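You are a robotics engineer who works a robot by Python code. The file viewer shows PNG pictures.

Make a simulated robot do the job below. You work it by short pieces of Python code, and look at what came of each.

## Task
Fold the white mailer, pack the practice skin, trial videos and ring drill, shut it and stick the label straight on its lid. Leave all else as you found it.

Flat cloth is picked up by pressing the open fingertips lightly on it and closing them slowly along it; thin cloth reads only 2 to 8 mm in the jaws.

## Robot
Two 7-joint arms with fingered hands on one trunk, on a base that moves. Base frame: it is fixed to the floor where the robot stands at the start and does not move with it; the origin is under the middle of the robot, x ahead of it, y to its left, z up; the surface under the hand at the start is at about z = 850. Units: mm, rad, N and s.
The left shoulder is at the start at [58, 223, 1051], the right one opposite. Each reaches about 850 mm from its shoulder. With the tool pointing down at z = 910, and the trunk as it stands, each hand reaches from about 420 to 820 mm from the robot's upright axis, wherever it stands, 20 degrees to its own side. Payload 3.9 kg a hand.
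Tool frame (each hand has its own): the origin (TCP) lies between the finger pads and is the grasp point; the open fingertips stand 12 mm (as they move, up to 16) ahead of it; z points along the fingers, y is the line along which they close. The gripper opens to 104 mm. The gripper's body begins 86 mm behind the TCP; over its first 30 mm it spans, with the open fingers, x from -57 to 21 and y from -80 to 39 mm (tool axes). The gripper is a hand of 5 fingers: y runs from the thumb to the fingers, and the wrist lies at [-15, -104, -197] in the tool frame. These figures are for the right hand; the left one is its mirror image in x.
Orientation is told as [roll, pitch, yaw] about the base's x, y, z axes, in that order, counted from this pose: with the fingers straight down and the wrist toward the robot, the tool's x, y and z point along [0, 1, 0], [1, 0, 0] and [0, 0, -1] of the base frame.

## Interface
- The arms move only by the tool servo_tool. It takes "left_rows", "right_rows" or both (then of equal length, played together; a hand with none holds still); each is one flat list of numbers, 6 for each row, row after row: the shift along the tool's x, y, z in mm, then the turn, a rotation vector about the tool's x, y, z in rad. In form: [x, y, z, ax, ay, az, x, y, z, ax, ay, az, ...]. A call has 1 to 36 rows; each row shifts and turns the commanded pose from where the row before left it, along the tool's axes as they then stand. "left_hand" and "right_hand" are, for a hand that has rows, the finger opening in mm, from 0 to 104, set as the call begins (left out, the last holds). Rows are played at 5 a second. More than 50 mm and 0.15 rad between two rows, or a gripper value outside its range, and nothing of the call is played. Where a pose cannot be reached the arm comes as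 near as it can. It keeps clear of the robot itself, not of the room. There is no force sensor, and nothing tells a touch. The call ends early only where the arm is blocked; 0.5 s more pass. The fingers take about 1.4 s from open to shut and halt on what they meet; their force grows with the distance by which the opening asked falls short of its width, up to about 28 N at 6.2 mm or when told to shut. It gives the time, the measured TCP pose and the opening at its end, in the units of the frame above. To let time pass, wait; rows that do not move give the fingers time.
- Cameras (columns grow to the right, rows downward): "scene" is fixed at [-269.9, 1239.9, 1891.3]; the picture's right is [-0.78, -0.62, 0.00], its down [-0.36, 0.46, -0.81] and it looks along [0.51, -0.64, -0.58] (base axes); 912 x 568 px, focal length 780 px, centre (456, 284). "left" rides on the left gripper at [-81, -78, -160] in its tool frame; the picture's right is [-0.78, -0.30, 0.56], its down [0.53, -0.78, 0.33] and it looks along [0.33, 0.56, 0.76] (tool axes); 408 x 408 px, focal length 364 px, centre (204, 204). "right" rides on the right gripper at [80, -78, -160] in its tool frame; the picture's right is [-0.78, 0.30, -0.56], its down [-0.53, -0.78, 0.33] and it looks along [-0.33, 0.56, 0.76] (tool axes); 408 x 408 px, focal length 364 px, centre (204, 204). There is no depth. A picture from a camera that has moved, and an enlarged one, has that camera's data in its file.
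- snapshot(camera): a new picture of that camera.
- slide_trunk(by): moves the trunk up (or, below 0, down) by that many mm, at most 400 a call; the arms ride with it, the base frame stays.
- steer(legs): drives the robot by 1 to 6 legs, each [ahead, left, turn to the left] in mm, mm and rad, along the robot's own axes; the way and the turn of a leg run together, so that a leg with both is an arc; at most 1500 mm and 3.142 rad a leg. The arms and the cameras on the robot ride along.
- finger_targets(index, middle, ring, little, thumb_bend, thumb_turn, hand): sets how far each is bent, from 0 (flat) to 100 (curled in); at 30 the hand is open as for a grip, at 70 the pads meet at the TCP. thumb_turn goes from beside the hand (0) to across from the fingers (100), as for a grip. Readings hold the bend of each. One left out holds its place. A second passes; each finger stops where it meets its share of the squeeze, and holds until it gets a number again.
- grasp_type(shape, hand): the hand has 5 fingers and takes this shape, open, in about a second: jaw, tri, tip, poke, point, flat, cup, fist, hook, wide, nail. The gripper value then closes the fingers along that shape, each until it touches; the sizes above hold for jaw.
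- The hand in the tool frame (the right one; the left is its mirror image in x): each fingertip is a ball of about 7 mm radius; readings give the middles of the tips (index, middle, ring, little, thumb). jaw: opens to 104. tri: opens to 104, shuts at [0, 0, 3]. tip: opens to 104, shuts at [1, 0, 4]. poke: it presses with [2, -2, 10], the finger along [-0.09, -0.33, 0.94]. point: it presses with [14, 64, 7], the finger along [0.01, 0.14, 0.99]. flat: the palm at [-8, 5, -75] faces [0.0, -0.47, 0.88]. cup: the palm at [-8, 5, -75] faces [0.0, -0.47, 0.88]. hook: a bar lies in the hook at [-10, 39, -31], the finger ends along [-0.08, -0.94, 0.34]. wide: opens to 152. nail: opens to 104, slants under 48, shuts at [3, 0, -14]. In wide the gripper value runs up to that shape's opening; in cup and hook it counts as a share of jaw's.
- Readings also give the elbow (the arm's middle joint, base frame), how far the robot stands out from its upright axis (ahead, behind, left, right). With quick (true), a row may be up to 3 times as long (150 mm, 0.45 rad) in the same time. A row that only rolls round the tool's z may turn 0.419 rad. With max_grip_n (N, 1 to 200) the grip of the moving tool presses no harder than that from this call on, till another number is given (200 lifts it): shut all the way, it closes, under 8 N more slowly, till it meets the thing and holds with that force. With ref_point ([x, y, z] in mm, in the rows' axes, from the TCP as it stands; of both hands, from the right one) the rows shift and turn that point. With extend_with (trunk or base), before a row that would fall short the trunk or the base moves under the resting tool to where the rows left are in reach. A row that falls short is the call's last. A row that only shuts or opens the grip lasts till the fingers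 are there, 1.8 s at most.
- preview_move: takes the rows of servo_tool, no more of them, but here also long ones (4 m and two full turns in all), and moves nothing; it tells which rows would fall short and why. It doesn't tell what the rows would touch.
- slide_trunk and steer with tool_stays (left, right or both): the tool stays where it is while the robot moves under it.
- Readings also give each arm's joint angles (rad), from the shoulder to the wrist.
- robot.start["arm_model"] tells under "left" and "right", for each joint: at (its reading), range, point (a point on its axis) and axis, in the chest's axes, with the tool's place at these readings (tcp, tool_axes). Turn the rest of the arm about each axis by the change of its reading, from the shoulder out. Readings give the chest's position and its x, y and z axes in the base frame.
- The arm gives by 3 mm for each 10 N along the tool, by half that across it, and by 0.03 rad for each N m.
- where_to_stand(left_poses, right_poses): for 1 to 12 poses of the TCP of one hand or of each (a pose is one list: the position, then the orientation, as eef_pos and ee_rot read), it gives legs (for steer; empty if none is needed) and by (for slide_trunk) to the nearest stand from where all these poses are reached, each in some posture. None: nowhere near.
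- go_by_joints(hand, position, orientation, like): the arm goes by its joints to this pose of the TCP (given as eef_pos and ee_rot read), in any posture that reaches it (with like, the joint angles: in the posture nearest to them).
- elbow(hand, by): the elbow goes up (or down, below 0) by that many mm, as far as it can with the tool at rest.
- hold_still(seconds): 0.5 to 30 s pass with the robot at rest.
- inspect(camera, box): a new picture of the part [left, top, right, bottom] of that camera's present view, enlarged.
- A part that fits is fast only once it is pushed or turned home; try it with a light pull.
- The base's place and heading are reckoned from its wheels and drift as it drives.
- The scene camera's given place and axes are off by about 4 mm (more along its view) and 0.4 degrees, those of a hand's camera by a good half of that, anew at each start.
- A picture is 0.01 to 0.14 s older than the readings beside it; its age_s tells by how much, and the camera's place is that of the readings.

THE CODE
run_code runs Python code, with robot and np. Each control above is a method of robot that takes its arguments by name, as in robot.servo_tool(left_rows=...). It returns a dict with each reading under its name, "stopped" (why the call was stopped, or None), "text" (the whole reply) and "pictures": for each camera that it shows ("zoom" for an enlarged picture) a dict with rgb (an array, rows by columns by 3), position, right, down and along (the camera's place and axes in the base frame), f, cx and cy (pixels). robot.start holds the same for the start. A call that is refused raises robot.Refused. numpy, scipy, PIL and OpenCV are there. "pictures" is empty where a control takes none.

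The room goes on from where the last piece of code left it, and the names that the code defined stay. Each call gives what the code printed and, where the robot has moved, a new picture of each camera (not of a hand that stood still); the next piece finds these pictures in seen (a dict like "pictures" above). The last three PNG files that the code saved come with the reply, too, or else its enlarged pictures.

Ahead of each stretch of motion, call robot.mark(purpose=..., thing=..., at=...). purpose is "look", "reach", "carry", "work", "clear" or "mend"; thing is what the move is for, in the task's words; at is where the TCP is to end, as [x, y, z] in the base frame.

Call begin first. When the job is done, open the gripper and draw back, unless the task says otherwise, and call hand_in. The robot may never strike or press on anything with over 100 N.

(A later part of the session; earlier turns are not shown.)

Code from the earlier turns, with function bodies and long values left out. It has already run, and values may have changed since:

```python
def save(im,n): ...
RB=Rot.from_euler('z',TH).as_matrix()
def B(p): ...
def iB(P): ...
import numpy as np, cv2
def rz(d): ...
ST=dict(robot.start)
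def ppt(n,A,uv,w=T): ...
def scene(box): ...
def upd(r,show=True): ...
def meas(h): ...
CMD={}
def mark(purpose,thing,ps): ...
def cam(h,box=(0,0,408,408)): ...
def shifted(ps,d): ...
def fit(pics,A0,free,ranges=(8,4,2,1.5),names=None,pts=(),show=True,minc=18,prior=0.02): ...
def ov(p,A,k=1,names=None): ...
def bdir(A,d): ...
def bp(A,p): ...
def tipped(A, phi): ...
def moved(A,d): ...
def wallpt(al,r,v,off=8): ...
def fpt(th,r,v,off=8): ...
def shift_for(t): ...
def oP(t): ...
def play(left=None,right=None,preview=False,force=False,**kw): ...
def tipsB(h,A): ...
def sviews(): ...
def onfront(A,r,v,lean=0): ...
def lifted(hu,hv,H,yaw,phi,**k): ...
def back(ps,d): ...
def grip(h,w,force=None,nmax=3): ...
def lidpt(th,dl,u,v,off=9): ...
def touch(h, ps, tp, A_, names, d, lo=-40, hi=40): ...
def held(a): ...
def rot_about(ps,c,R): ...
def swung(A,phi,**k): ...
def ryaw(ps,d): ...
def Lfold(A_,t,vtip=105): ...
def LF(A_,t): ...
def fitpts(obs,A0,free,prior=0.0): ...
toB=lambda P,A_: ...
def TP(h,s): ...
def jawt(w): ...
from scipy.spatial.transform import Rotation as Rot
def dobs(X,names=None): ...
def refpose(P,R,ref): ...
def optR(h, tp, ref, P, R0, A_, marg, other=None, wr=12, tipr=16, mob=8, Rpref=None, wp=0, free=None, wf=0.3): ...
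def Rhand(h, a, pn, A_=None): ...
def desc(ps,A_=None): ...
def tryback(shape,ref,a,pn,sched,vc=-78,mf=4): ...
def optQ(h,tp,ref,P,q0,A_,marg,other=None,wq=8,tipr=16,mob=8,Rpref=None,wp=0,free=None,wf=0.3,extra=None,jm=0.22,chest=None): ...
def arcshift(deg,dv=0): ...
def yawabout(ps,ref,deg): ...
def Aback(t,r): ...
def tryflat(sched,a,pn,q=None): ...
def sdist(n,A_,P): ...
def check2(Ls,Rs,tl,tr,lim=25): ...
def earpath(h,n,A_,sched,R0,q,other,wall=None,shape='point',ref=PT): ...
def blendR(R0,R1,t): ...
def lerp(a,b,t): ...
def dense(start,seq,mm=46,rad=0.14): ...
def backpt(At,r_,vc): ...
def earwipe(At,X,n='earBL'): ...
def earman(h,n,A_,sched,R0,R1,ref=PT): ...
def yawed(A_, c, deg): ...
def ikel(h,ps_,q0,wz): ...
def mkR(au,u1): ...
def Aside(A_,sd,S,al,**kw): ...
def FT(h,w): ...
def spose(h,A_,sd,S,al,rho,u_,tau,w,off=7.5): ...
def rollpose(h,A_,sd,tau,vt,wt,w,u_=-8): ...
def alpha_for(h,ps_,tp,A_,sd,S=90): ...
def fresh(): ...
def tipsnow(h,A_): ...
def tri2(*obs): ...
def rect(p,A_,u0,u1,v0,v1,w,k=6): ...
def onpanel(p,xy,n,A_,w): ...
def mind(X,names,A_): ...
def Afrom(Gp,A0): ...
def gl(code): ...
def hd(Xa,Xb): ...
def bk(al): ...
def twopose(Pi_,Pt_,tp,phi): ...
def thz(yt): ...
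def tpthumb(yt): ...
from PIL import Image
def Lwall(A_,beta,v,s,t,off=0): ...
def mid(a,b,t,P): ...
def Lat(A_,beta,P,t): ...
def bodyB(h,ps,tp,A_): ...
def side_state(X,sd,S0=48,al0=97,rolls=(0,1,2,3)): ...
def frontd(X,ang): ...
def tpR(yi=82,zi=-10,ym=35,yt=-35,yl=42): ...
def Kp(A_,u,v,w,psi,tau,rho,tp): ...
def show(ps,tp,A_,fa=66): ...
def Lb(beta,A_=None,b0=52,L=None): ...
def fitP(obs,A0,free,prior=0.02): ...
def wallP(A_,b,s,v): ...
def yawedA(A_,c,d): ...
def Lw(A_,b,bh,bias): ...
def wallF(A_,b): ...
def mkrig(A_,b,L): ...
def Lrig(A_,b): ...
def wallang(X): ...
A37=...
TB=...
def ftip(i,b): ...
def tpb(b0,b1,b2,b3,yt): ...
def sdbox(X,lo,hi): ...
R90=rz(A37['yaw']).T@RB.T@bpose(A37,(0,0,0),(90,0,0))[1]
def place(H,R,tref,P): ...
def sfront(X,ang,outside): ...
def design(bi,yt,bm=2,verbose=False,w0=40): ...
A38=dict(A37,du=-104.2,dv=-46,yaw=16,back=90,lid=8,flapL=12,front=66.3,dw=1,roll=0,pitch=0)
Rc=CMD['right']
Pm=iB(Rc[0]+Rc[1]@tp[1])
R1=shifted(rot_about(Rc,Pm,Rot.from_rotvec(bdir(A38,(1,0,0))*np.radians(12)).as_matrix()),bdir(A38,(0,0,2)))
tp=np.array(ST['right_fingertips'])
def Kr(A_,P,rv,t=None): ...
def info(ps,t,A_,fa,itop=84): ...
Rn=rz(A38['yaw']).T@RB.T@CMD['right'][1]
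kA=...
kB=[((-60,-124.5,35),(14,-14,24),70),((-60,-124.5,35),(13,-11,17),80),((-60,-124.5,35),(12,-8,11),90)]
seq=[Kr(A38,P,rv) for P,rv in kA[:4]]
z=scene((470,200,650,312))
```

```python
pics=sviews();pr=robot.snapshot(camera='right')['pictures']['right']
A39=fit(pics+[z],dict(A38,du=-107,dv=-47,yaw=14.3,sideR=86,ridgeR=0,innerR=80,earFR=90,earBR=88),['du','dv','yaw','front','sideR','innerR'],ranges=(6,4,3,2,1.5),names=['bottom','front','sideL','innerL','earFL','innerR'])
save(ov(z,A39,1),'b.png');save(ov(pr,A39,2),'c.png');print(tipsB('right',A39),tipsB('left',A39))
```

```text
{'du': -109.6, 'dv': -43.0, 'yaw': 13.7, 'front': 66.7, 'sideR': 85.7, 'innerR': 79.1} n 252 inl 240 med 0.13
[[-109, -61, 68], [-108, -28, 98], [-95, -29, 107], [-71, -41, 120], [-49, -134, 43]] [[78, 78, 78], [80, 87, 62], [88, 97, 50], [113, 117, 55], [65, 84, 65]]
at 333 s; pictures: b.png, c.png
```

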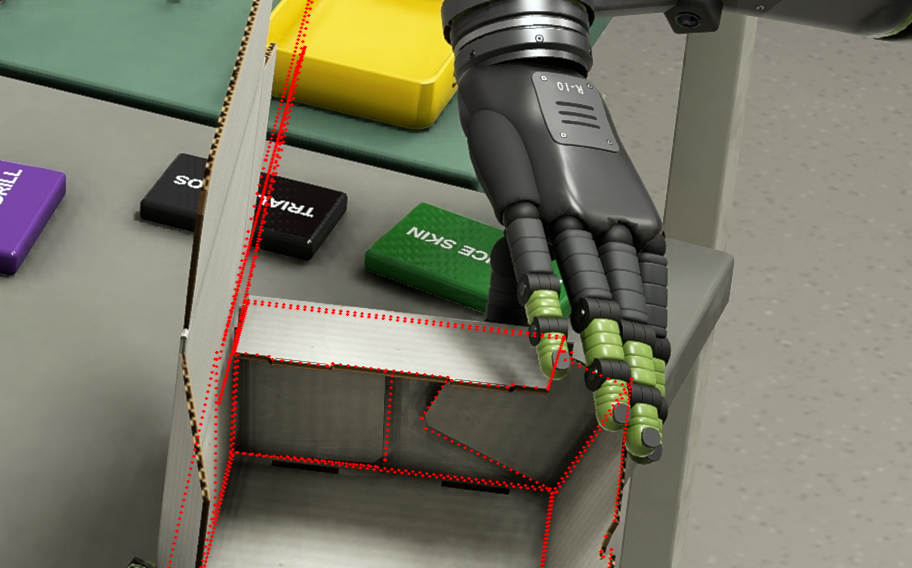

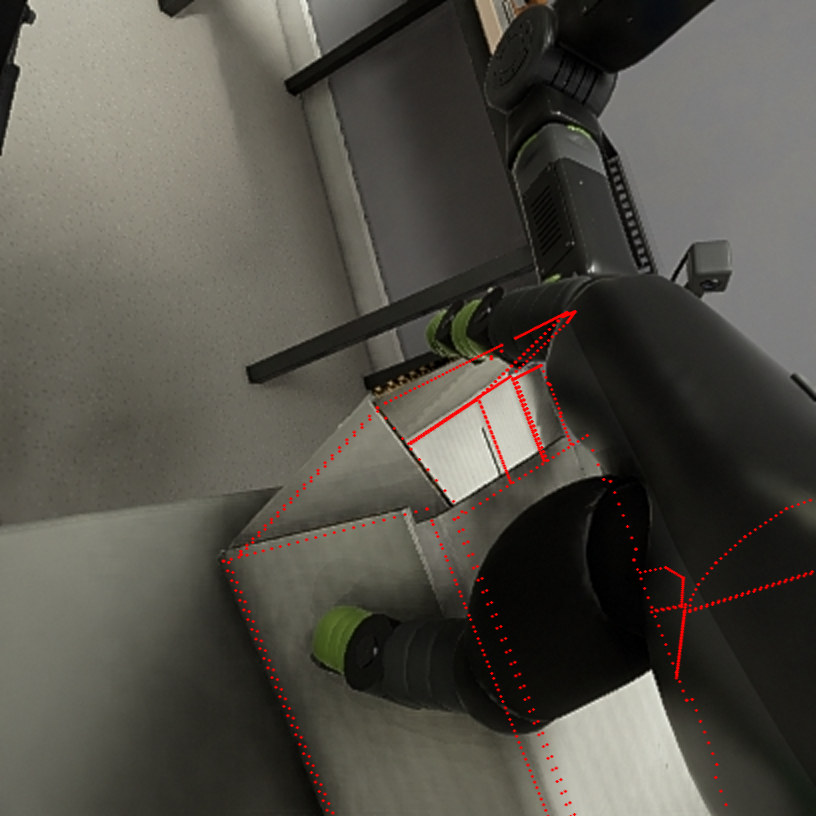

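```python
tp=np.array(ST['right_fingertips'])
kk=[((-51,-131,41),(17,-16,35),66),((-51,-128,37),(14,-16,35),66),((-51,-127,35),(13,-15,31),66),((-51,-127,35),(13,-13,25),74),((-51,-127,35),(13,-11,19),83),((-51,-127,35),(12,-9,15),90),((-51,-127,35),(12,-8,13.5),90)]
for P,rv,fa in kk: info(Kr(A39,P,rv),tp,A39,fa,82)
seq=[Kr(A39,P,rv) for P,rv,fa in kk]
play(right=dense(CMD['right'],seq))
print(ST['right_bend'],ST['right_fingertips'],tipsB('right',A39))
z=scene((470,200,650,312));save(z['rgb'],'b.png')
```

```text
thumb [ -51. -131.   41.] idx [-113.  -59.   62.] al 72 out 6 | mid [-113.  -25.   90.] front [18, 24, 44] inner [35, 30, 27, 25, 34] thumbbase 22
thumb [ -51. -128.   37.] idx [-113.  -54.   54.] al 64 out 6 | mid [-113.  -19.   80.] front [9, 14, 36] inner [32, 25, 21, 18, 30] thumbbase 19
thumb [ -51. -127.   35.] idx [-108.  -49.   52.] al 60 out 1 | mid [-105.  -13.   77.] front [3, 13, 39] inner [28, 19, 14, 15, 27] thumbbase 18
thumb [ -51. -127.   35.] idx [-99. -44.  54.] al 58 out 1 | mid [-91.  -9.  80.] front [1, 14, 40] inner [22, 12, 10, 16, 27] thumbbase 18
thumb [ -51. -127.   35.] idx [-89. -40.  57.] al 57 out 2 | mid [-77.  -6.  82.] front [1, 16, 40] inner [13, 6, 11, 16, 26] thumbbase 19
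thumb [ -51. -127.   35.] idx [-82. -37.  57.] al 55 out 3 | mid [-67.  -3.  80.] front [0, 15, 39] inner [6, 5, 10, 14, 26] thumbbase 19
thumb [ -51. -127.   35.] idx [-80. -36.  57.] al 55 out 0 | mid [-63.  -3.  80.] front [3, 18, 42] inner [4, 5, 10, 13, 26] thumbbase 19
NOTE ["right joints allow a turn about the tool's z of: [2.618, -2.443]"]
t 334.4
left [-64.2  57.   67.6] fingers 3.1  err [-1.5  1.   2. ] [ 0.3 -0.4 -0.3] q [-0.08  0.56 -0.34  1.95 -0.03  0.05  1.44] elb [-511.  330.   59.]
right [-137.6 -153.4   43.4] fingers 88.5  err [ 2.4  0.3 -0. ] [ 0.2 -0.1  0.5] q [ 0.73  0.64 -0.74  1.77  1.7  -1.46 -1.3 ] elb [-315. -473.  142.]
[18.0, 2.0, 2.0, 5.0, 60.0, 100.0] [[7.9, 75.5, -5.3], [-20.1, 101.3, -15.1], [-33.3, 95.8, -22.1], [-51.5, 74.6, -34.5], [2.6, -28.1, 2.8]] [[-81, -32, 62], [-62, -4, 81], [-48, -7, 89], [-27, -26, 100], [-48, -127, 35]]
at 334 s; pictures: scene, right, b.png
```

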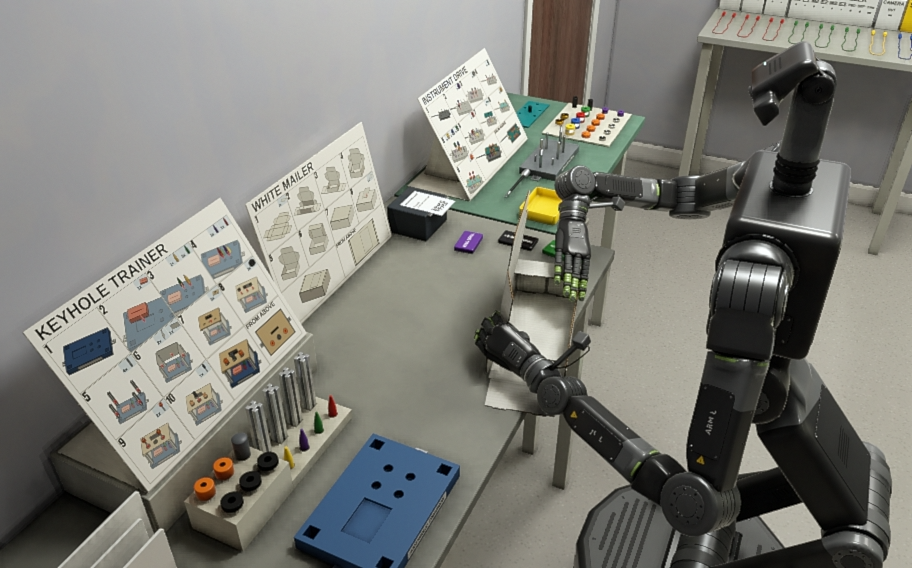

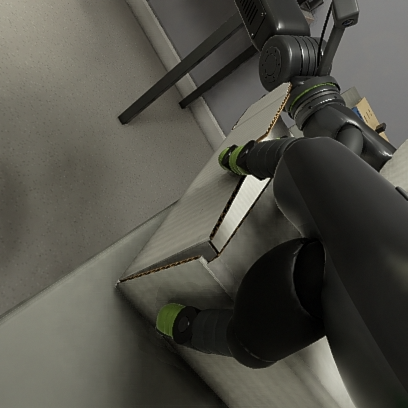

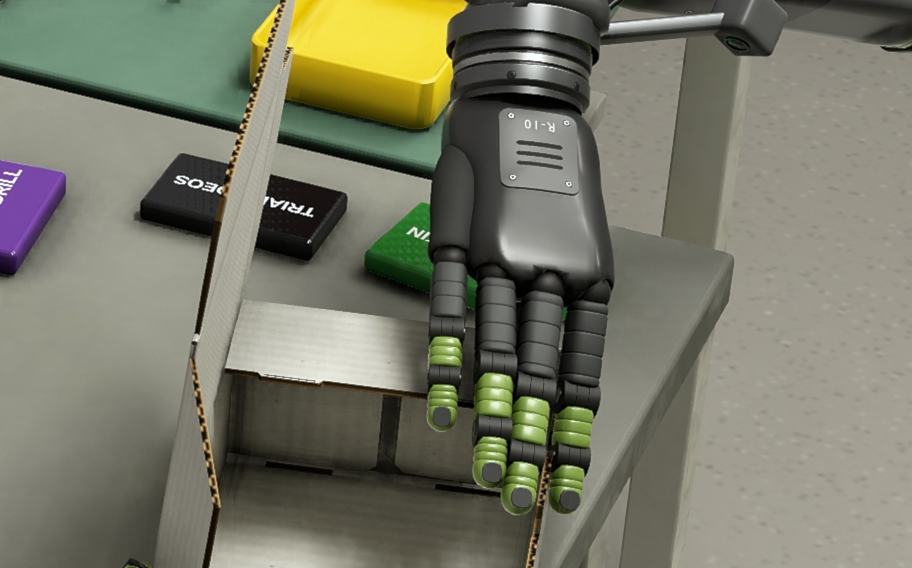

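```python
mark('work','white mailer right inner wall',CMD['right'])
upd(robot.finger_targets(middle=44,ring=46,little=30,hand='right'),False);print(ST['right_bend'],ST['right_fingertips'],tipsB('right',A39))
z=scene((470,200,650,312));save(z['rgb'],'b.png')
```

```text
[21.0, 12.0, 38.0, 29.0, 41.0, 98.0] [[7.4, 72.1, -3.9], [-12.2, 86.7, -0.3], [-27.5, 47.7, 3.5], [-42.9, 58.2, -20.0], [2.3, -34.2, 2.3]] [[-80, -33, 63], [-64, -14, 66], [-39, -46, 57], [-30, -38, 84], [-48, -130, 36]]
at 336 s; pictures: scene, b.png
```

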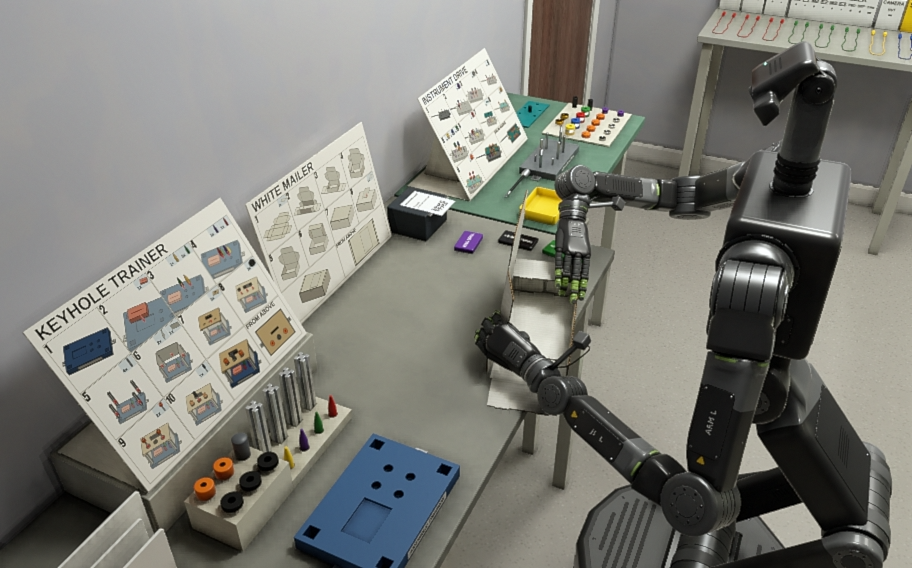

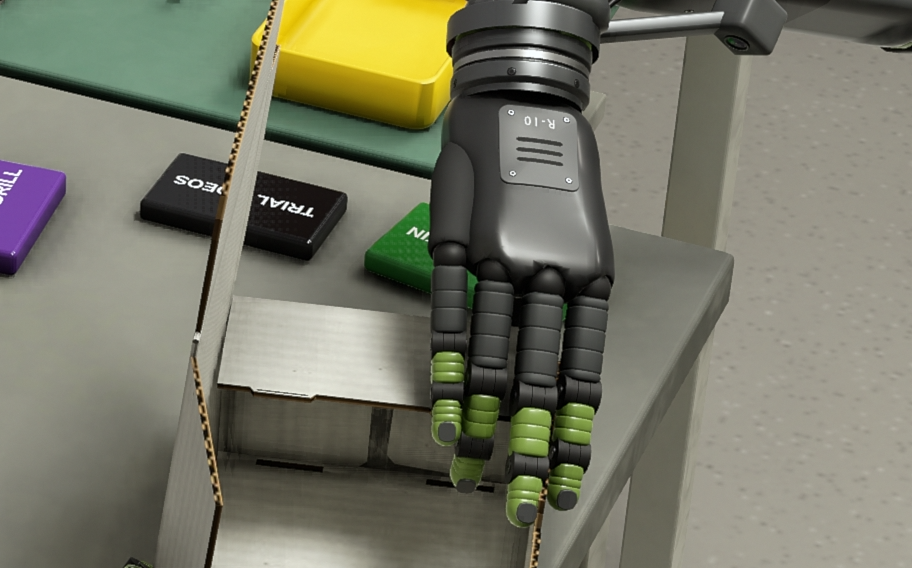

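```python
upd(robot.finger_targets(middle=2,ring=18,little=42,hand='right'),False);print(ST['right_bend'],ST['right_fingertips'],tipsB('right',A39))
z=scene((470,200,650,312));save(z['rgb'],'b.png')
```

```text
[23.0, 2.0, 18.0, 46.0, 39.0, 98.0] [[7.6, 68.6, -2.1], [-11.0, 102.9, -14.3], [-30.4, 75.6, -5.2], [-41.2, 40.2, -12.3], [2.5, -32.9, 4.7]] [[-80, -39, 56], [-72, -5, 77], [-45, -25, 67], [-27, -57, 68], [-48, -133, 31]]
at 337 s; pictures: scene, right, b.png
```

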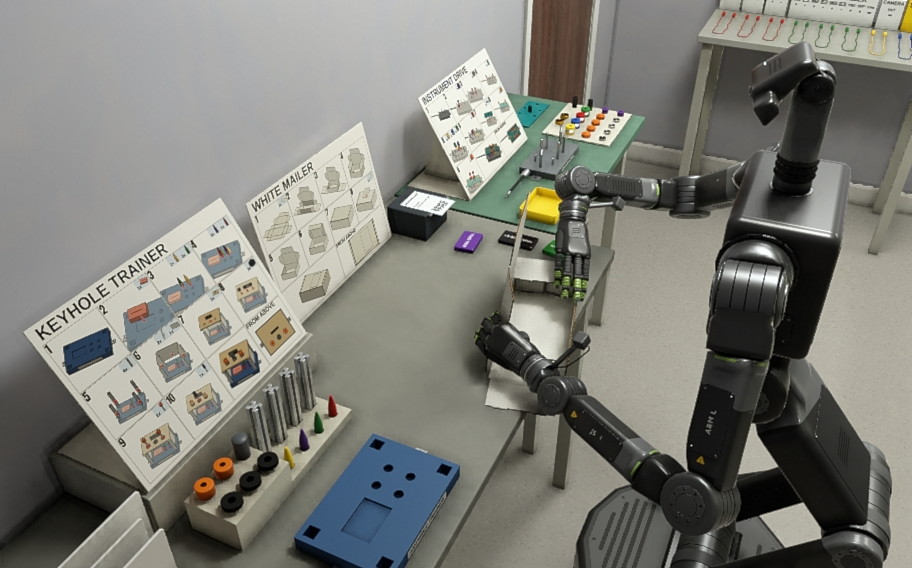

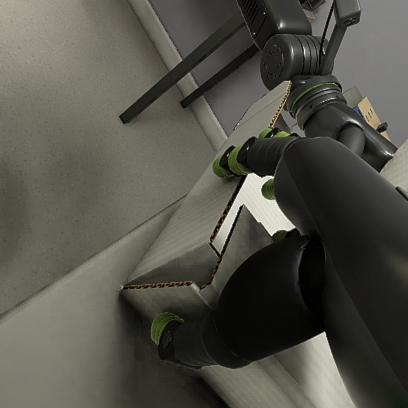

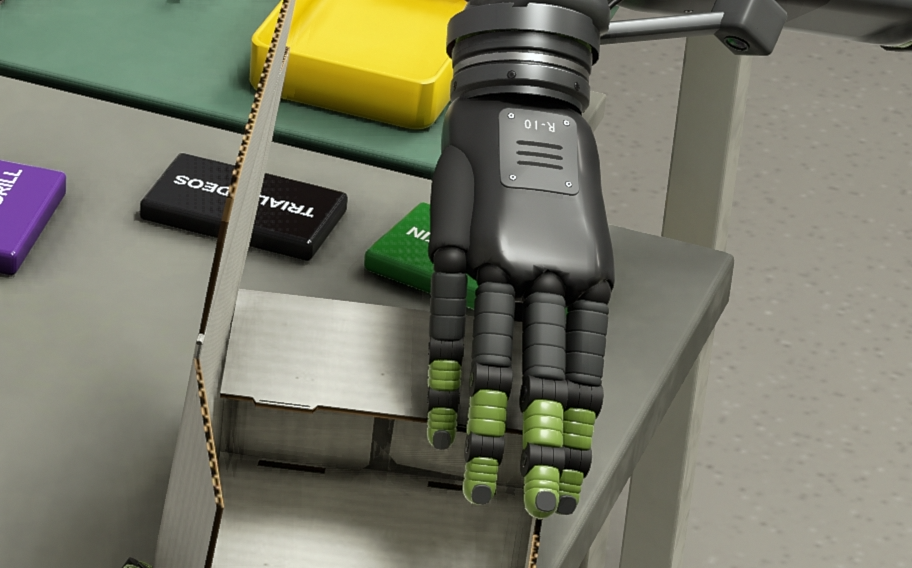

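```python
pics=sviews();pr=robot.snapshot(camera='right')['pictures']['right']
A40=fit(pics+[z],dict(A39,front=89,sideR=75,ridgeR=20,innerR=100,lid=6),['du','dv','yaw','front','sideR','innerR'],ranges=(8,5,3,2,1.5),names=['bottom','front','sideL','innerL','earFL','innerR'])
obs=[(pr,'bottom',(-71.5,-116),(122,287)),(pr,'sideR',(-72.5,-187),(194,283)),(pr,'innerR',(-65.5,-262.5),(243,206)),(pr,'innerR',(-68.5,-193),(209,284)),(pr,'front',(-143,-113),(210,243)),
(z,'innerR',(65.5,-262.5),(220,394)),(z,'innerR',(68.5,-193),(238,289)),(z,'bottom',(71.5,-114),(224,452))]
A40=fitP(obs,A40,['dv','sideR','ridgeR','innerR','front'],prior=0.1)
save(ov(z,A40,1),'b.png');save(ov(pr,A40,2),'c.png');print(tipsB('right',A40),tipsB('left',A40))
print([toB(ppt('innerR',A40,uv),A40).round() for uv in((0,-193),(0,-262.5))])
```

```text
{'du': -103.6, 'dv': -40.0, 'yaw': 13.4, 'front': 86.3, 'sideR': 75.3, 'innerR': 90.7} n 229 inl 219 med 0.13
[-0.1, 6.3, 2.7, 1.0, 1.1, 0.5, 2.7, 3.4, 1.6, -1.5, 1.6, 0.8, 1.9, 2.3, -4.6, -1.7]
{'dv': -41.5, 'sideR': 74.5, 'ridgeR': 26.0, 'innerR': 85.8, 'front': 85.0}
[[-85, -40, 56], [-78, -6, 77], [-51, -25, 67], [-32, -58, 68], [-53, -133, 31]] [[74, 81, 78], [75, 87, 61], [81, 99, 49], [104, 118, 54], [62, 88, 66]]
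[array([   0., -134.,   75.]), array([ -0., -65.,  68.])]
at 337 s; pictures: b.png, c.png
```

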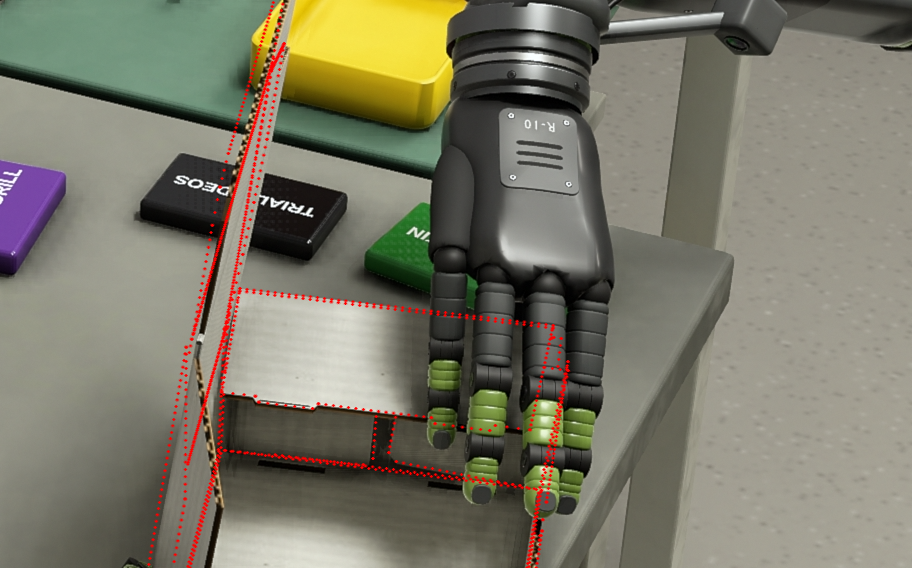

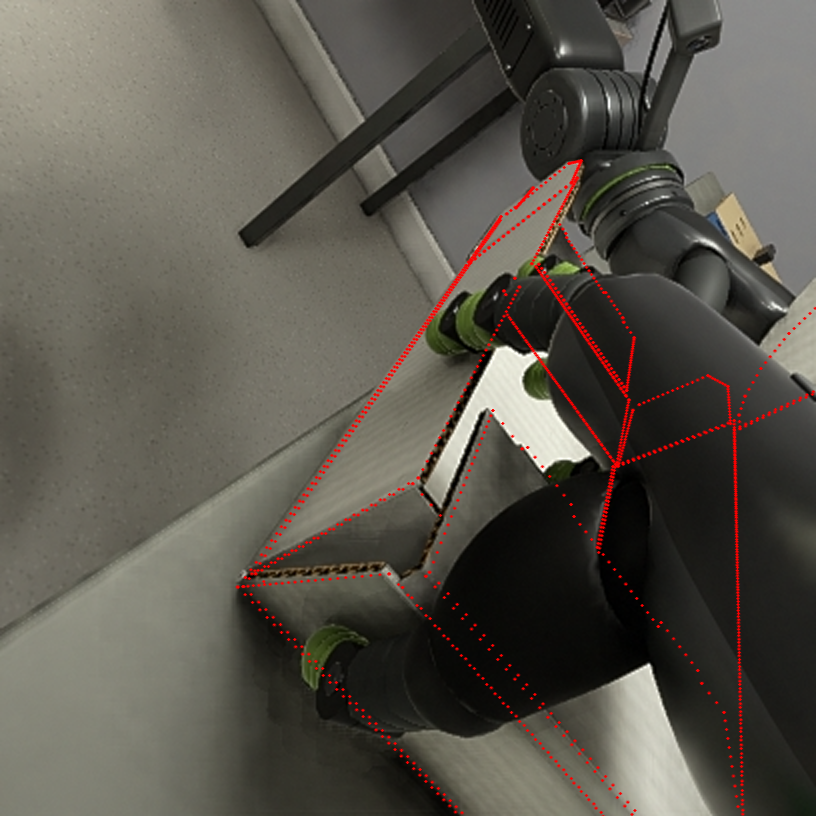

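```python
TB[1]=[(2,(-11,102.9,-14.3)),(12,(-11,86,-2)),(22,(-10.5,72,2)),(30,(-11,59,4)),(46,(-10.7,38.3,4.3)),(70,(-11,7,4)),(78,(-11,-7,-1))]
TB[2]=[(2,(-33,95.8,-22)),(18,(-30.4,75.6,-5.2)),(24,(-28,67,-2)),(30,(-28,60,0)),(38,(-27.5,48,2)),(56,(-27.8,25.7,0)),(70,(-27,8,0)),(80,(-27,-8,-7))]
TB[3]=[(5,(-51.5,74.6,-34.5)),(19,(-48,64,-24)),(29,(-43,58,-20)),(46,(-42,40,-12.3)),(70,(-42,10,-12))]
Mr=meas('right');Rn=rz(A40['yaw']).T@RB.T@Mr[1];print(np.degrees(Rot.from_matrix(Rn@R90.T).as_rotvec()).round(1))
def cand(P,rv,bi,yt):
    t=tpb(bi,2,2,5,yt);ps=Kr(A40,P,rv,t);X=bodyB('right',ps,t,A40);g=X[:,4]
    print(P,rv,bi,yt,'idx',X[19,:3].round(),'wall',wallang(X))
    for i in(1,2,3):
        o=[];land=None
        for b in range(4,82,2):
            p=toB(iB(ps[0]+ps[1]@ftip(i,b)),A40);r=np.hypot(p[1]+115,p[2]-76);a=np.degrees(np.arctan2(76-p[2],p[1]+115)+np.arcsin(min(1,8/r)))
            if land is None and a>8: land=(b,int(p[0]),round(r))
            if land and len(o)<40: o.append(r)
            if p[1]<-101: break
        cl=min(sfront((lambda Y:Y[Y[:,4]==i])(bodyB('right',ps,tpb(bi,*[bb if k==i else 2 for k in(1,2,3)],yt),A40)),90,False).min() for bb in(10,20,30,45,60))
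        print('   finger',i,'lands',land,'rmax %.0f'%max(o or [0]),'ends',b,p.round(),'front clear %.0f'%cl)
cand((-53,-124.5,31),(12,-8,13.5),23,-24)
cand((-53,-124.5,31),(22,-16,10),42,-20)
cand((-53,-124.5,31),(26,-18,14),48,-16)
cand((-53,-124.5,31),(24,-26,14),42,-16)
cand((-53,-124.5,31),(28,-26,16),50,-12)
save(np.zeros((8,8,3),np.uint8),'n.png')
```

```text
[12.1 -8.1 14.5]
(-53, -124.5, 31) (12, -8, 13.5) 23 -24 idx [-82. -40.  52.] wall 87.0
   finger 1 lands (6, -72, 105) rmax 105 ends 76 [ -47. -103.   40.] front clear -7
   finger 2 lands (14, -49, 94) rmax 94 ends 78 [ -32. -102.   48.] front clear 13
   finger 3 lands (34, -32, 68) rmax 68 ends 80 [-22. -86.  60.] front clear 31
(-53, -124.5, 31) (22, -16, 10) 42 -20 idx [-71. -68.  51.] wall 99.5
   finger 1 lands (18, -64, 80) rmax 80 ends 72 [ -47. -102.   44.] front clear -1
   finger 2 lands (26, -45, 69) rmax 69 ends 74 [ -33. -104.   53.] front clear 18
   finger 3 lands (48, -28, 42) rmax 42 ends 80 [-23. -98.  68.] front clear 34
(-53, -124.5, 31) (26, -18, 14) 48 -16 idx [-72. -81.  49.] wall 99.0
   finger 1 lands (20, -70, 70) rmax 70 ends 70 [ -49. -103.   44.] front clear -6
   finger 2 lands (30, -49, 60) rmax 60 ends 72 [ -35. -104.   53.] front clear 13
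   finger 3 lands (52, -31, 32) rmax 32 ends 70 [ -25. -102.   70.] front clear 30
(-53, -124.5, 31) (24, -26, 14) 42 -16 idx [-76. -73.  49.] wall 94.5
   finger 1 lands (16, -75, 76) rmax 76 ends 70 [ -50. -102.   44.] front clear -9
   finger 2 lands (28, -54, 62) rmax 62 ends 70 [ -38. -101.   55.] front clear 8
   finger 3 lands (56, -35, 28) rmax 28 ends 70 [ -30. -103.   73.] front clear 25
(-53, -124.5, 31) (28, -26, 16) 50 -12 idx [-73. -87.  46.] wall 99.0
   finger 1 lands (18, -76, 66) rmax 66 ends 66 [ -51. -102.   46.] front clear -9
   finger 2 lands (30, -55, 54) rmax 54 ends 66 [ -39. -101.   57.] front clear 8
   finger 3 lands (54, -36, 25) rmax 25 ends 64 [ -32. -101.   76.] front clear 25
at 337 s; pictures: n.png
```

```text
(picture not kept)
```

```python
cand((-53,-124.5,31),(16,-9,11),24,-24)
cand((-53,-124.5,31),(18,-10,13),28,-24)
cand((-53,-124.5,31),(18,-4,14),28,-24)
cand((-53,-124.5,31),(20,0,17),32,-24)
cand((-53,-124.5,31),(18,-16,12),26,-24)
save(np.zeros((8,8,3),np.uint8),'n.png')
```

```text
(-53, -124.5, 31) (16, -9, 11) 24 -24 idx [-79. -41.  58.] wall 91.0
   finger 1 lands (10, -66, 97) rmax 97 ends 76 [ -46. -104.   42.] front clear -2
   finger 2 lands (18, -44, 87) rmax 87 ends 76 [ -32. -101.   50.] front clear 18
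   finger 3 lands (40, -28, 59) rmax 59 ends 80 [-20. -90.  63.] front clear 34
(-53, -124.5, 31) (18, -10, 13) 28 -24 idx [-80. -47.  56.] wall 89.5
   finger 1 lands (12, -69, 93) rmax 93 ends 76 [ -47. -104.   43.] front clear -7
   finger 2 lands (22, -48, 81) rmax 81 ends 76 [ -33. -101.   51.] front clear 15
   finger 3 lands (44, -30, 54) rmax 54 ends 80 [-22. -90.  64.] front clear 32
(-53, -124.5, 31) (18, -4, 14) 28 -24 idx [-80. -48.  58.] wall 89.5
   finger 1 lands (12, -68, 93) rmax 93 ends 76 [ -47. -104.   42.] front clear -6
   finger 2 lands (20, -47, 84) rmax 84 ends 78 [ -31. -103.   49.] front clear 16
   finger 3 lands (40, -29, 59) rmax 59 ends 80 [-20. -88.  61.] front clear 33
(-53, -124.5, 31) (20, 0, 17) 32 -24 idx [-81. -54.  59.] wall 89.0
   finger 1 lands (16, -71, 86) rmax 86 ends 76 [ -47. -104.   42.] front clear -6
   finger 2 lands (22, -51, 81) rmax 81 ends 78 [ -31. -102.   48.] front clear 13
   finger 3 lands (40, -30, 60) rmax 60 ends 80 [-21. -87.  60.] front clear 32
(-53, -124.5, 31) (18, -16, 12) 26 -24 idx [-81. -45.  56.] wall 88.5
   finger 1 lands (12, -70, 93) rmax 93 ends 74 [ -48. -101.   43.] front clear -8
   finger 2 lands (22, -49, 80) rmax 80 ends 76 [ -34. -102.   53.] front clear 14
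   finger 3 lands (46, -32, 51) rmax 51 ends 80 [-25. -91.  68.] front clear 30
at 337 s; pictures: n.png
```

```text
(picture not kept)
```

```python
upd(robot.finger_targets(index=24,little=24,ring=6,hand='right'),False)
t=tpb(25,2,2,5,-24);t[4]=[2.5,-24.5,4.5];Rq=Kr(A40,(-53,-124.5,32),(17,-9,11),t)
play(right=[lerp(CMD['right'],Rq,0.5),Rq])
upd(robot.finger_targets(thumb_bend=60,hand='right'),False);print(ST['right_bend'],ST['right_fingertips'],tipsB('right',A40))
z=scene((470,200,650,312));save(z['rgb'],'b.png')
```

```text
NOTE ["right joints allow a turn about the tool's z of: [2.618, -2.269]"]
t 339.1
left [-62.4  58.2  68. ] fingers 4.1  err [0.3 2.1 2.4] [ 0.2 -0.3 -0.1] q [-0.08  0.56 -0.34  1.95 -0.03  0.04  1.44] elb [-513.  328.   56.]
right [-134.7 -154.7   40.7] fingers 77.0  err [ 0.1 -0.5 -2.7] [-0.1 -0.3  0.7] q [ 0.68  0.66 -0.69  1.75  1.75 -1.42 -1.34] elb [-322. -474.  133.]
[21.0, 3.0, 6.0, 27.0, 36.0, 100.0] [[0.8, 70.4, -2.3], [-11.2, 102.8, -13.8], [-32.2, 91.0, -17.0], [-42.0, 59.5, -19.5], [-3.9, -41.3, 2.4]] [[-71, -38, 65], [-68, -9, 87], [-46, -17, 91], [-30, -46, 86], [-42, -140, 30]]
at 340 s; pictures: scene, right, b.png
```

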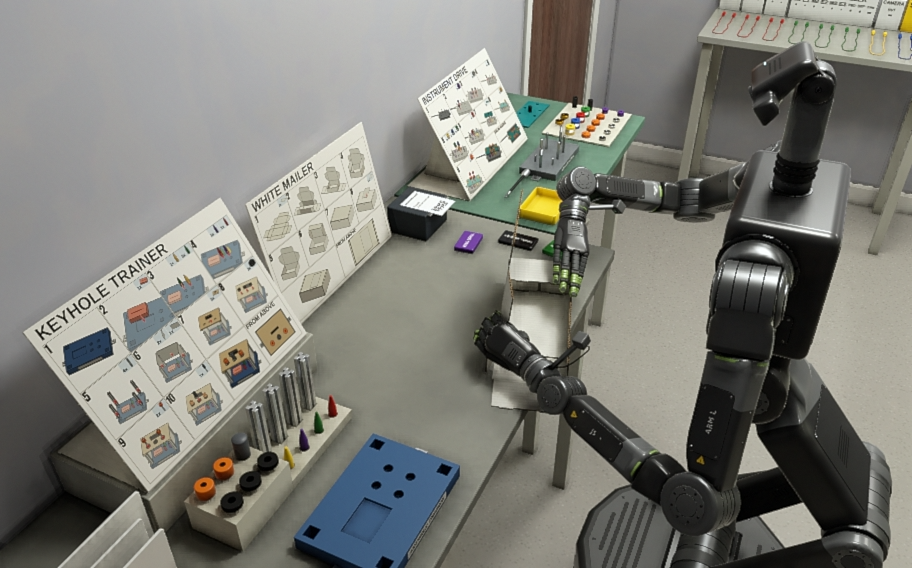

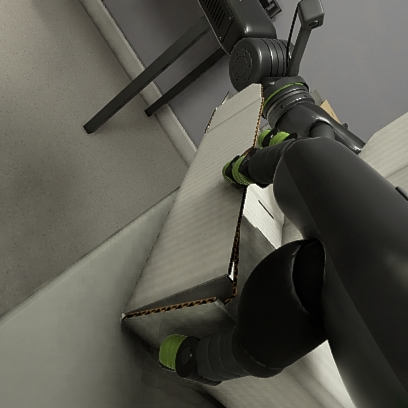

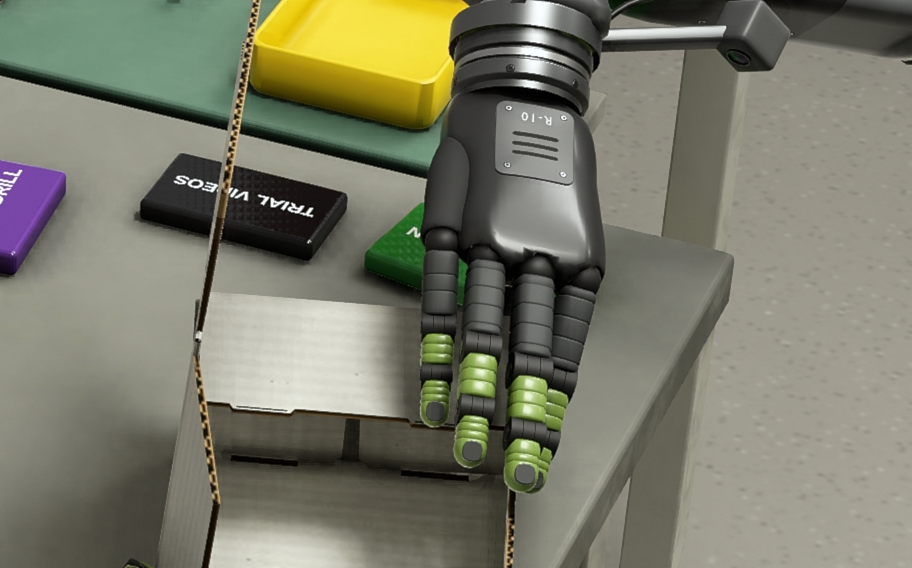

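```python
fresh();print(ST['right_bend'],ST['right_fingertips'],ST['left_bend'],ST['left_fingertips'])
pics=sviews();pr=cam('right',(90,130,330,400));pl=robot.snapshot(camera='left')['pictures']['left']
A41=fit(pics+[z],dict(A40,front=91,yaw=17,du=-95,dv=-40,sideR=70,ridgeR=26,innerR=90,lid=4),['du','dv','yaw','front','sideR','innerR'],ranges=(8,5,3,2,1.5),names=['bottom','front','sideL','innerL','earFL','innerR'])
save(ov(z,A41,1),'b.png');save(np.array(Image.fromarray(pr['rgb']).resize((816,816),Image.LANCZOS)),'c.png');save(np.array(Image.fromarray(pl['rgb']).resize((816,816),Image.LANCZOS)),'a.png');print(tipsB('right',A41),tipsB('left',A41))
print([toB(ppt('innerR',A41,uv),A41).round() for uv in((0,-193),(0,-262.5))])
```

```text
[21.0, 3.0, 6.0, 27.0, 36.0, 100.0] [[0.8, 70.4, -2.3], [-11.2, 102.8, -13.8], [-32.2, 91.0, -17.0], [-42.0, 59.5, -19.5], [-3.9, -41.3, 2.4]] [62.0, 70.0, 69.0, 51.0, 73.0, 100.0] [[-5.4, 14.6, 6.0], [10.9, 6.6, 4.1], [28.1, 8.3, -0.3], [43.4, 34.1, -12.3], [-0.5, -3.4, 2.4]]
{'du': -97.0, 'dv': -43.3, 'yaw': 17.2, 'front': 91.3, 'sideR': 74.2, 'innerR': 90.9} n 214 inl 199 med 0.2
[[-80, -29, 65], [-75, -1, 87], [-53, -10, 91], [-39, -40, 86], [-57, -133, 30]] [[74, 80, 78], [75, 87, 61], [83, 97, 50], [110, 115, 55], [60, 84, 65]]
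[array([   0., -134.,   75.]), array([  0., -66.,  62.])]
at 340 s; pictures: scene, b.png, c.png, a.png
```

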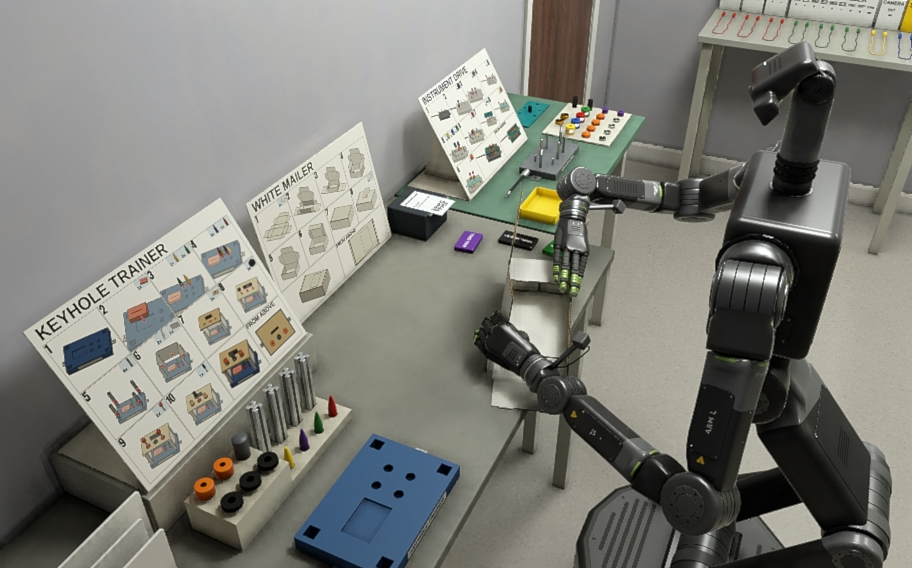

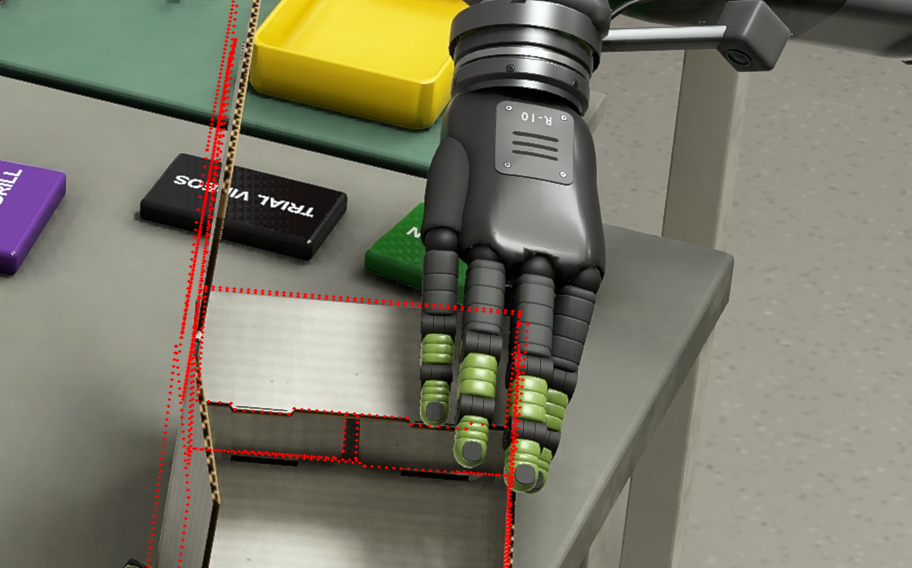

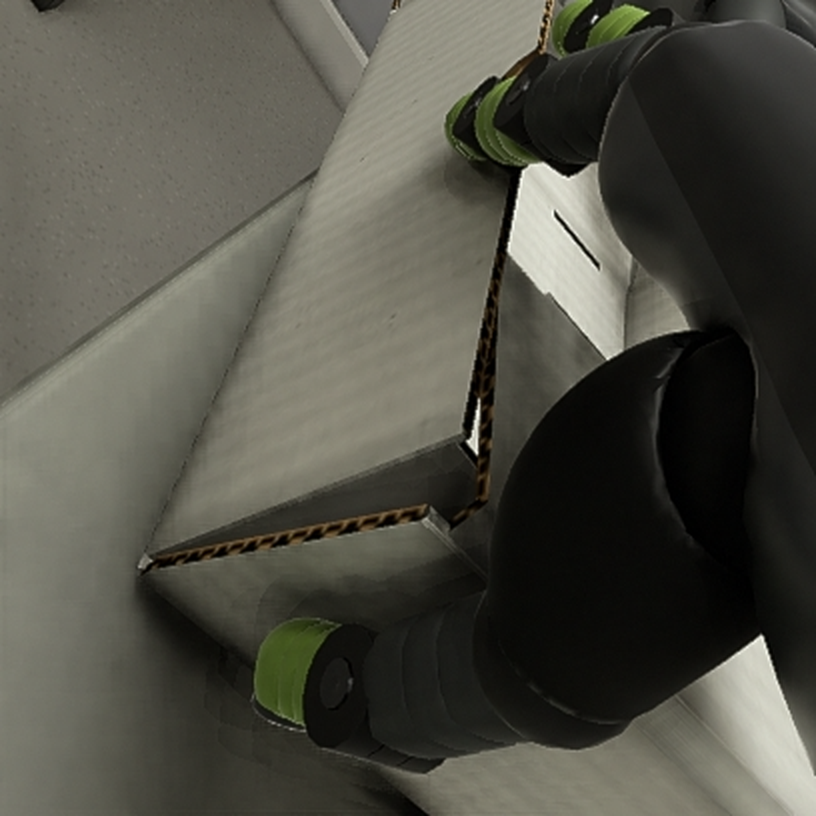

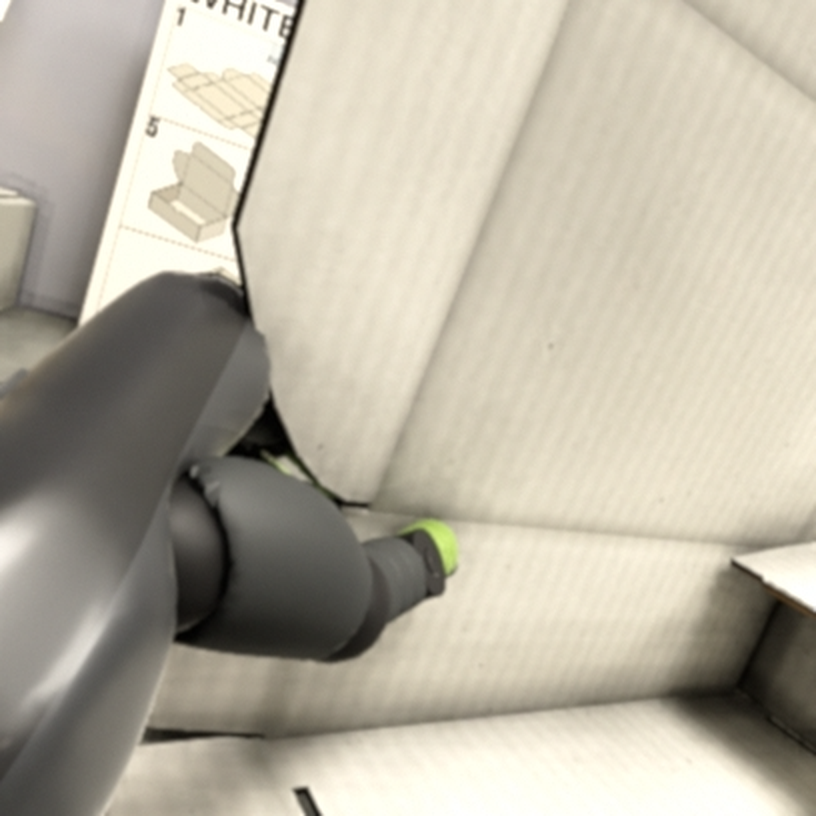

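```python
upd(robot.finger_targets(index=19,hand='right'),False);print(ST['right_bend'],ST['right_fingertips'],tipsB('right',A41))
z=scene((470,200,650,312));save(z['rgb'],'b.png');save(np.array(Image.fromarray(cam('right',(90,130,330,400))['rgb']).resize((816,816),Image.LANCZOS)),'c.png')
```

```text
[21.0, 3.0, 6.0, 27.0, 38.0, 100.0] [[4.5, 71.9, -4.0], [-11.2, 102.8, -13.8], [-32.2, 91.0, -17.0], [-42.0, 59.5, -19.5], [-0.2, -44.6, 2.2]] [[-83, -28, 66], [-74, 0, 87], [-52, -10, 91], [-38, -40, 86], [-60, -137, 29]]
at 342 s; pictures: scene, b.png, c.png
```

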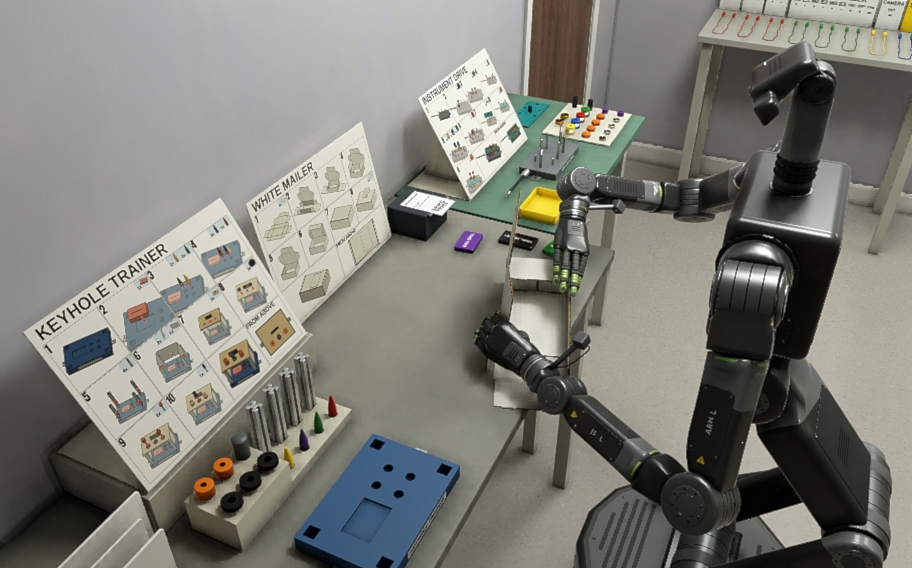

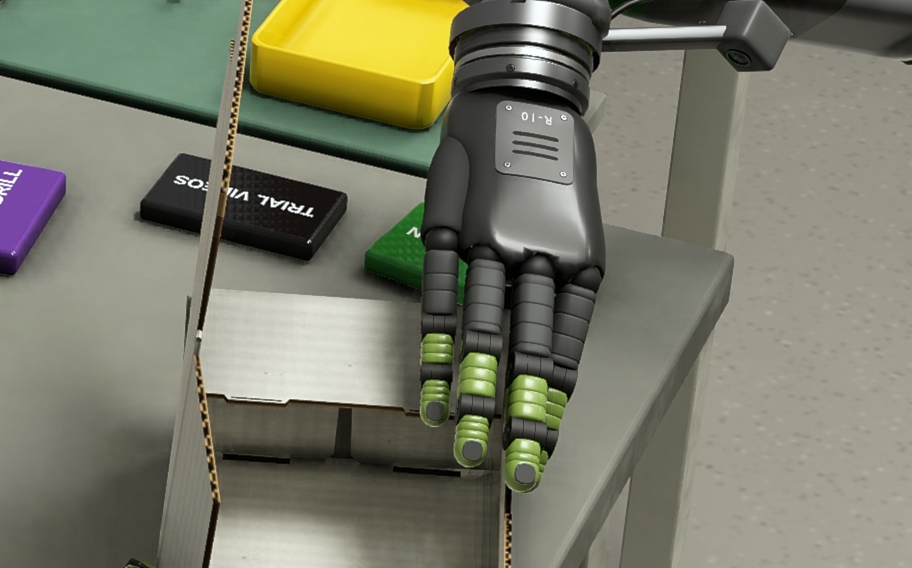

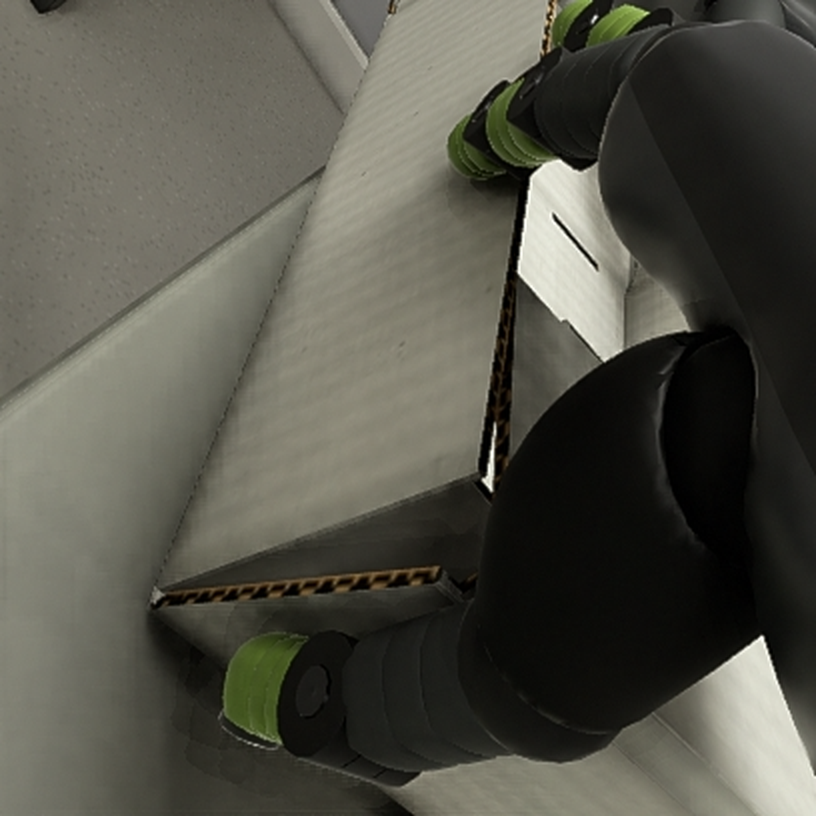

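```python
pics=sviews()
A42=fit(pics+[z],dict(A41,yaw=18.3,du=-95,dv=-44,sideR=72,innerR=86),['du','dv','yaw','front','sideR','innerR'],ranges=(6,4,3,2,1.5),names=['bottom','front','sideL','innerL','earFL','innerR'])
print(tipsB('left',A42),tipsB('right',A42))
Ln=Lb(-4,A42,0,CMD['left'])
mark('work','white mailer back wall',Ln)
play(left=[Ln])
upd(robot.finger_targets(thumb_bend=60,hand='right'),False);print(ST['right_bend'],ST['right_fingertips'],tipsB('right',A42),tipsB('left',A42))
z=scene((470,200,650,312));save(z['rgb'],'b.png');save(np.array(Image.fromarray(cam('right',(90,130,330,400))['rgb']).resize((816,816),Image.LANCZOS)),'c.png')
```

```text
{'du': -93.1, 'dv': -44.2, 'yaw': 19.0, 'front': 90.4, 'sideR': 68.7, 'innerR': 95.5} n 219 inl 211 med 0.24
[[73, 79, 78], [74, 86, 61], [83, 97, 50], [110, 114, 55], [59, 84, 65]] [[-87, -24, 66], [-77, 4, 87], [-56, -7, 91], [-43, -37, 86], [-67, -133, 29]]
NOTE ["left joints allow a turn about the tool's z of: [5.061, -2.793]"]
t 342.8
left [-58.9  58.3  67.8] fingers 2.8  err [-0.4  0.8  1.6] [ 0.1 -0.4  0. ] q [-0.06  0.58 -0.36  1.97  0.01 -0.02  1.47] elb [-506.  335.   64.]
right [-132.7 -155.1   42.5] fingers 108.2  err [ 2.  -0.9 -0.9] [ 0.2 -0.1  0.2] q [ 0.68  0.65 -0.69  1.75  1.76 -1.42 -1.34] elb [-323. -476.  135.]
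[24.0, 3.0, 6.0, 27.0, 10.0, 100.0] [[7.2, 68.8, -2.3], [-11.2, 102.8, -13.8], [-32.2, 91.0, -17.0], [-42.0, 59.5, -19.5], [-14.6, -48.1, 1.1]] [[-89, -27, 62], [-77, 3, 86], [-56, -8, 90], [-43, -38, 85], [-53, -136, 31]] [[77, 79, 77], [76, 86, 61], [85, 96, 49], [112, 113, 52], [63, 83, 66]]
at 344 s; pictures: scene, right, left, b.png, c.png
```

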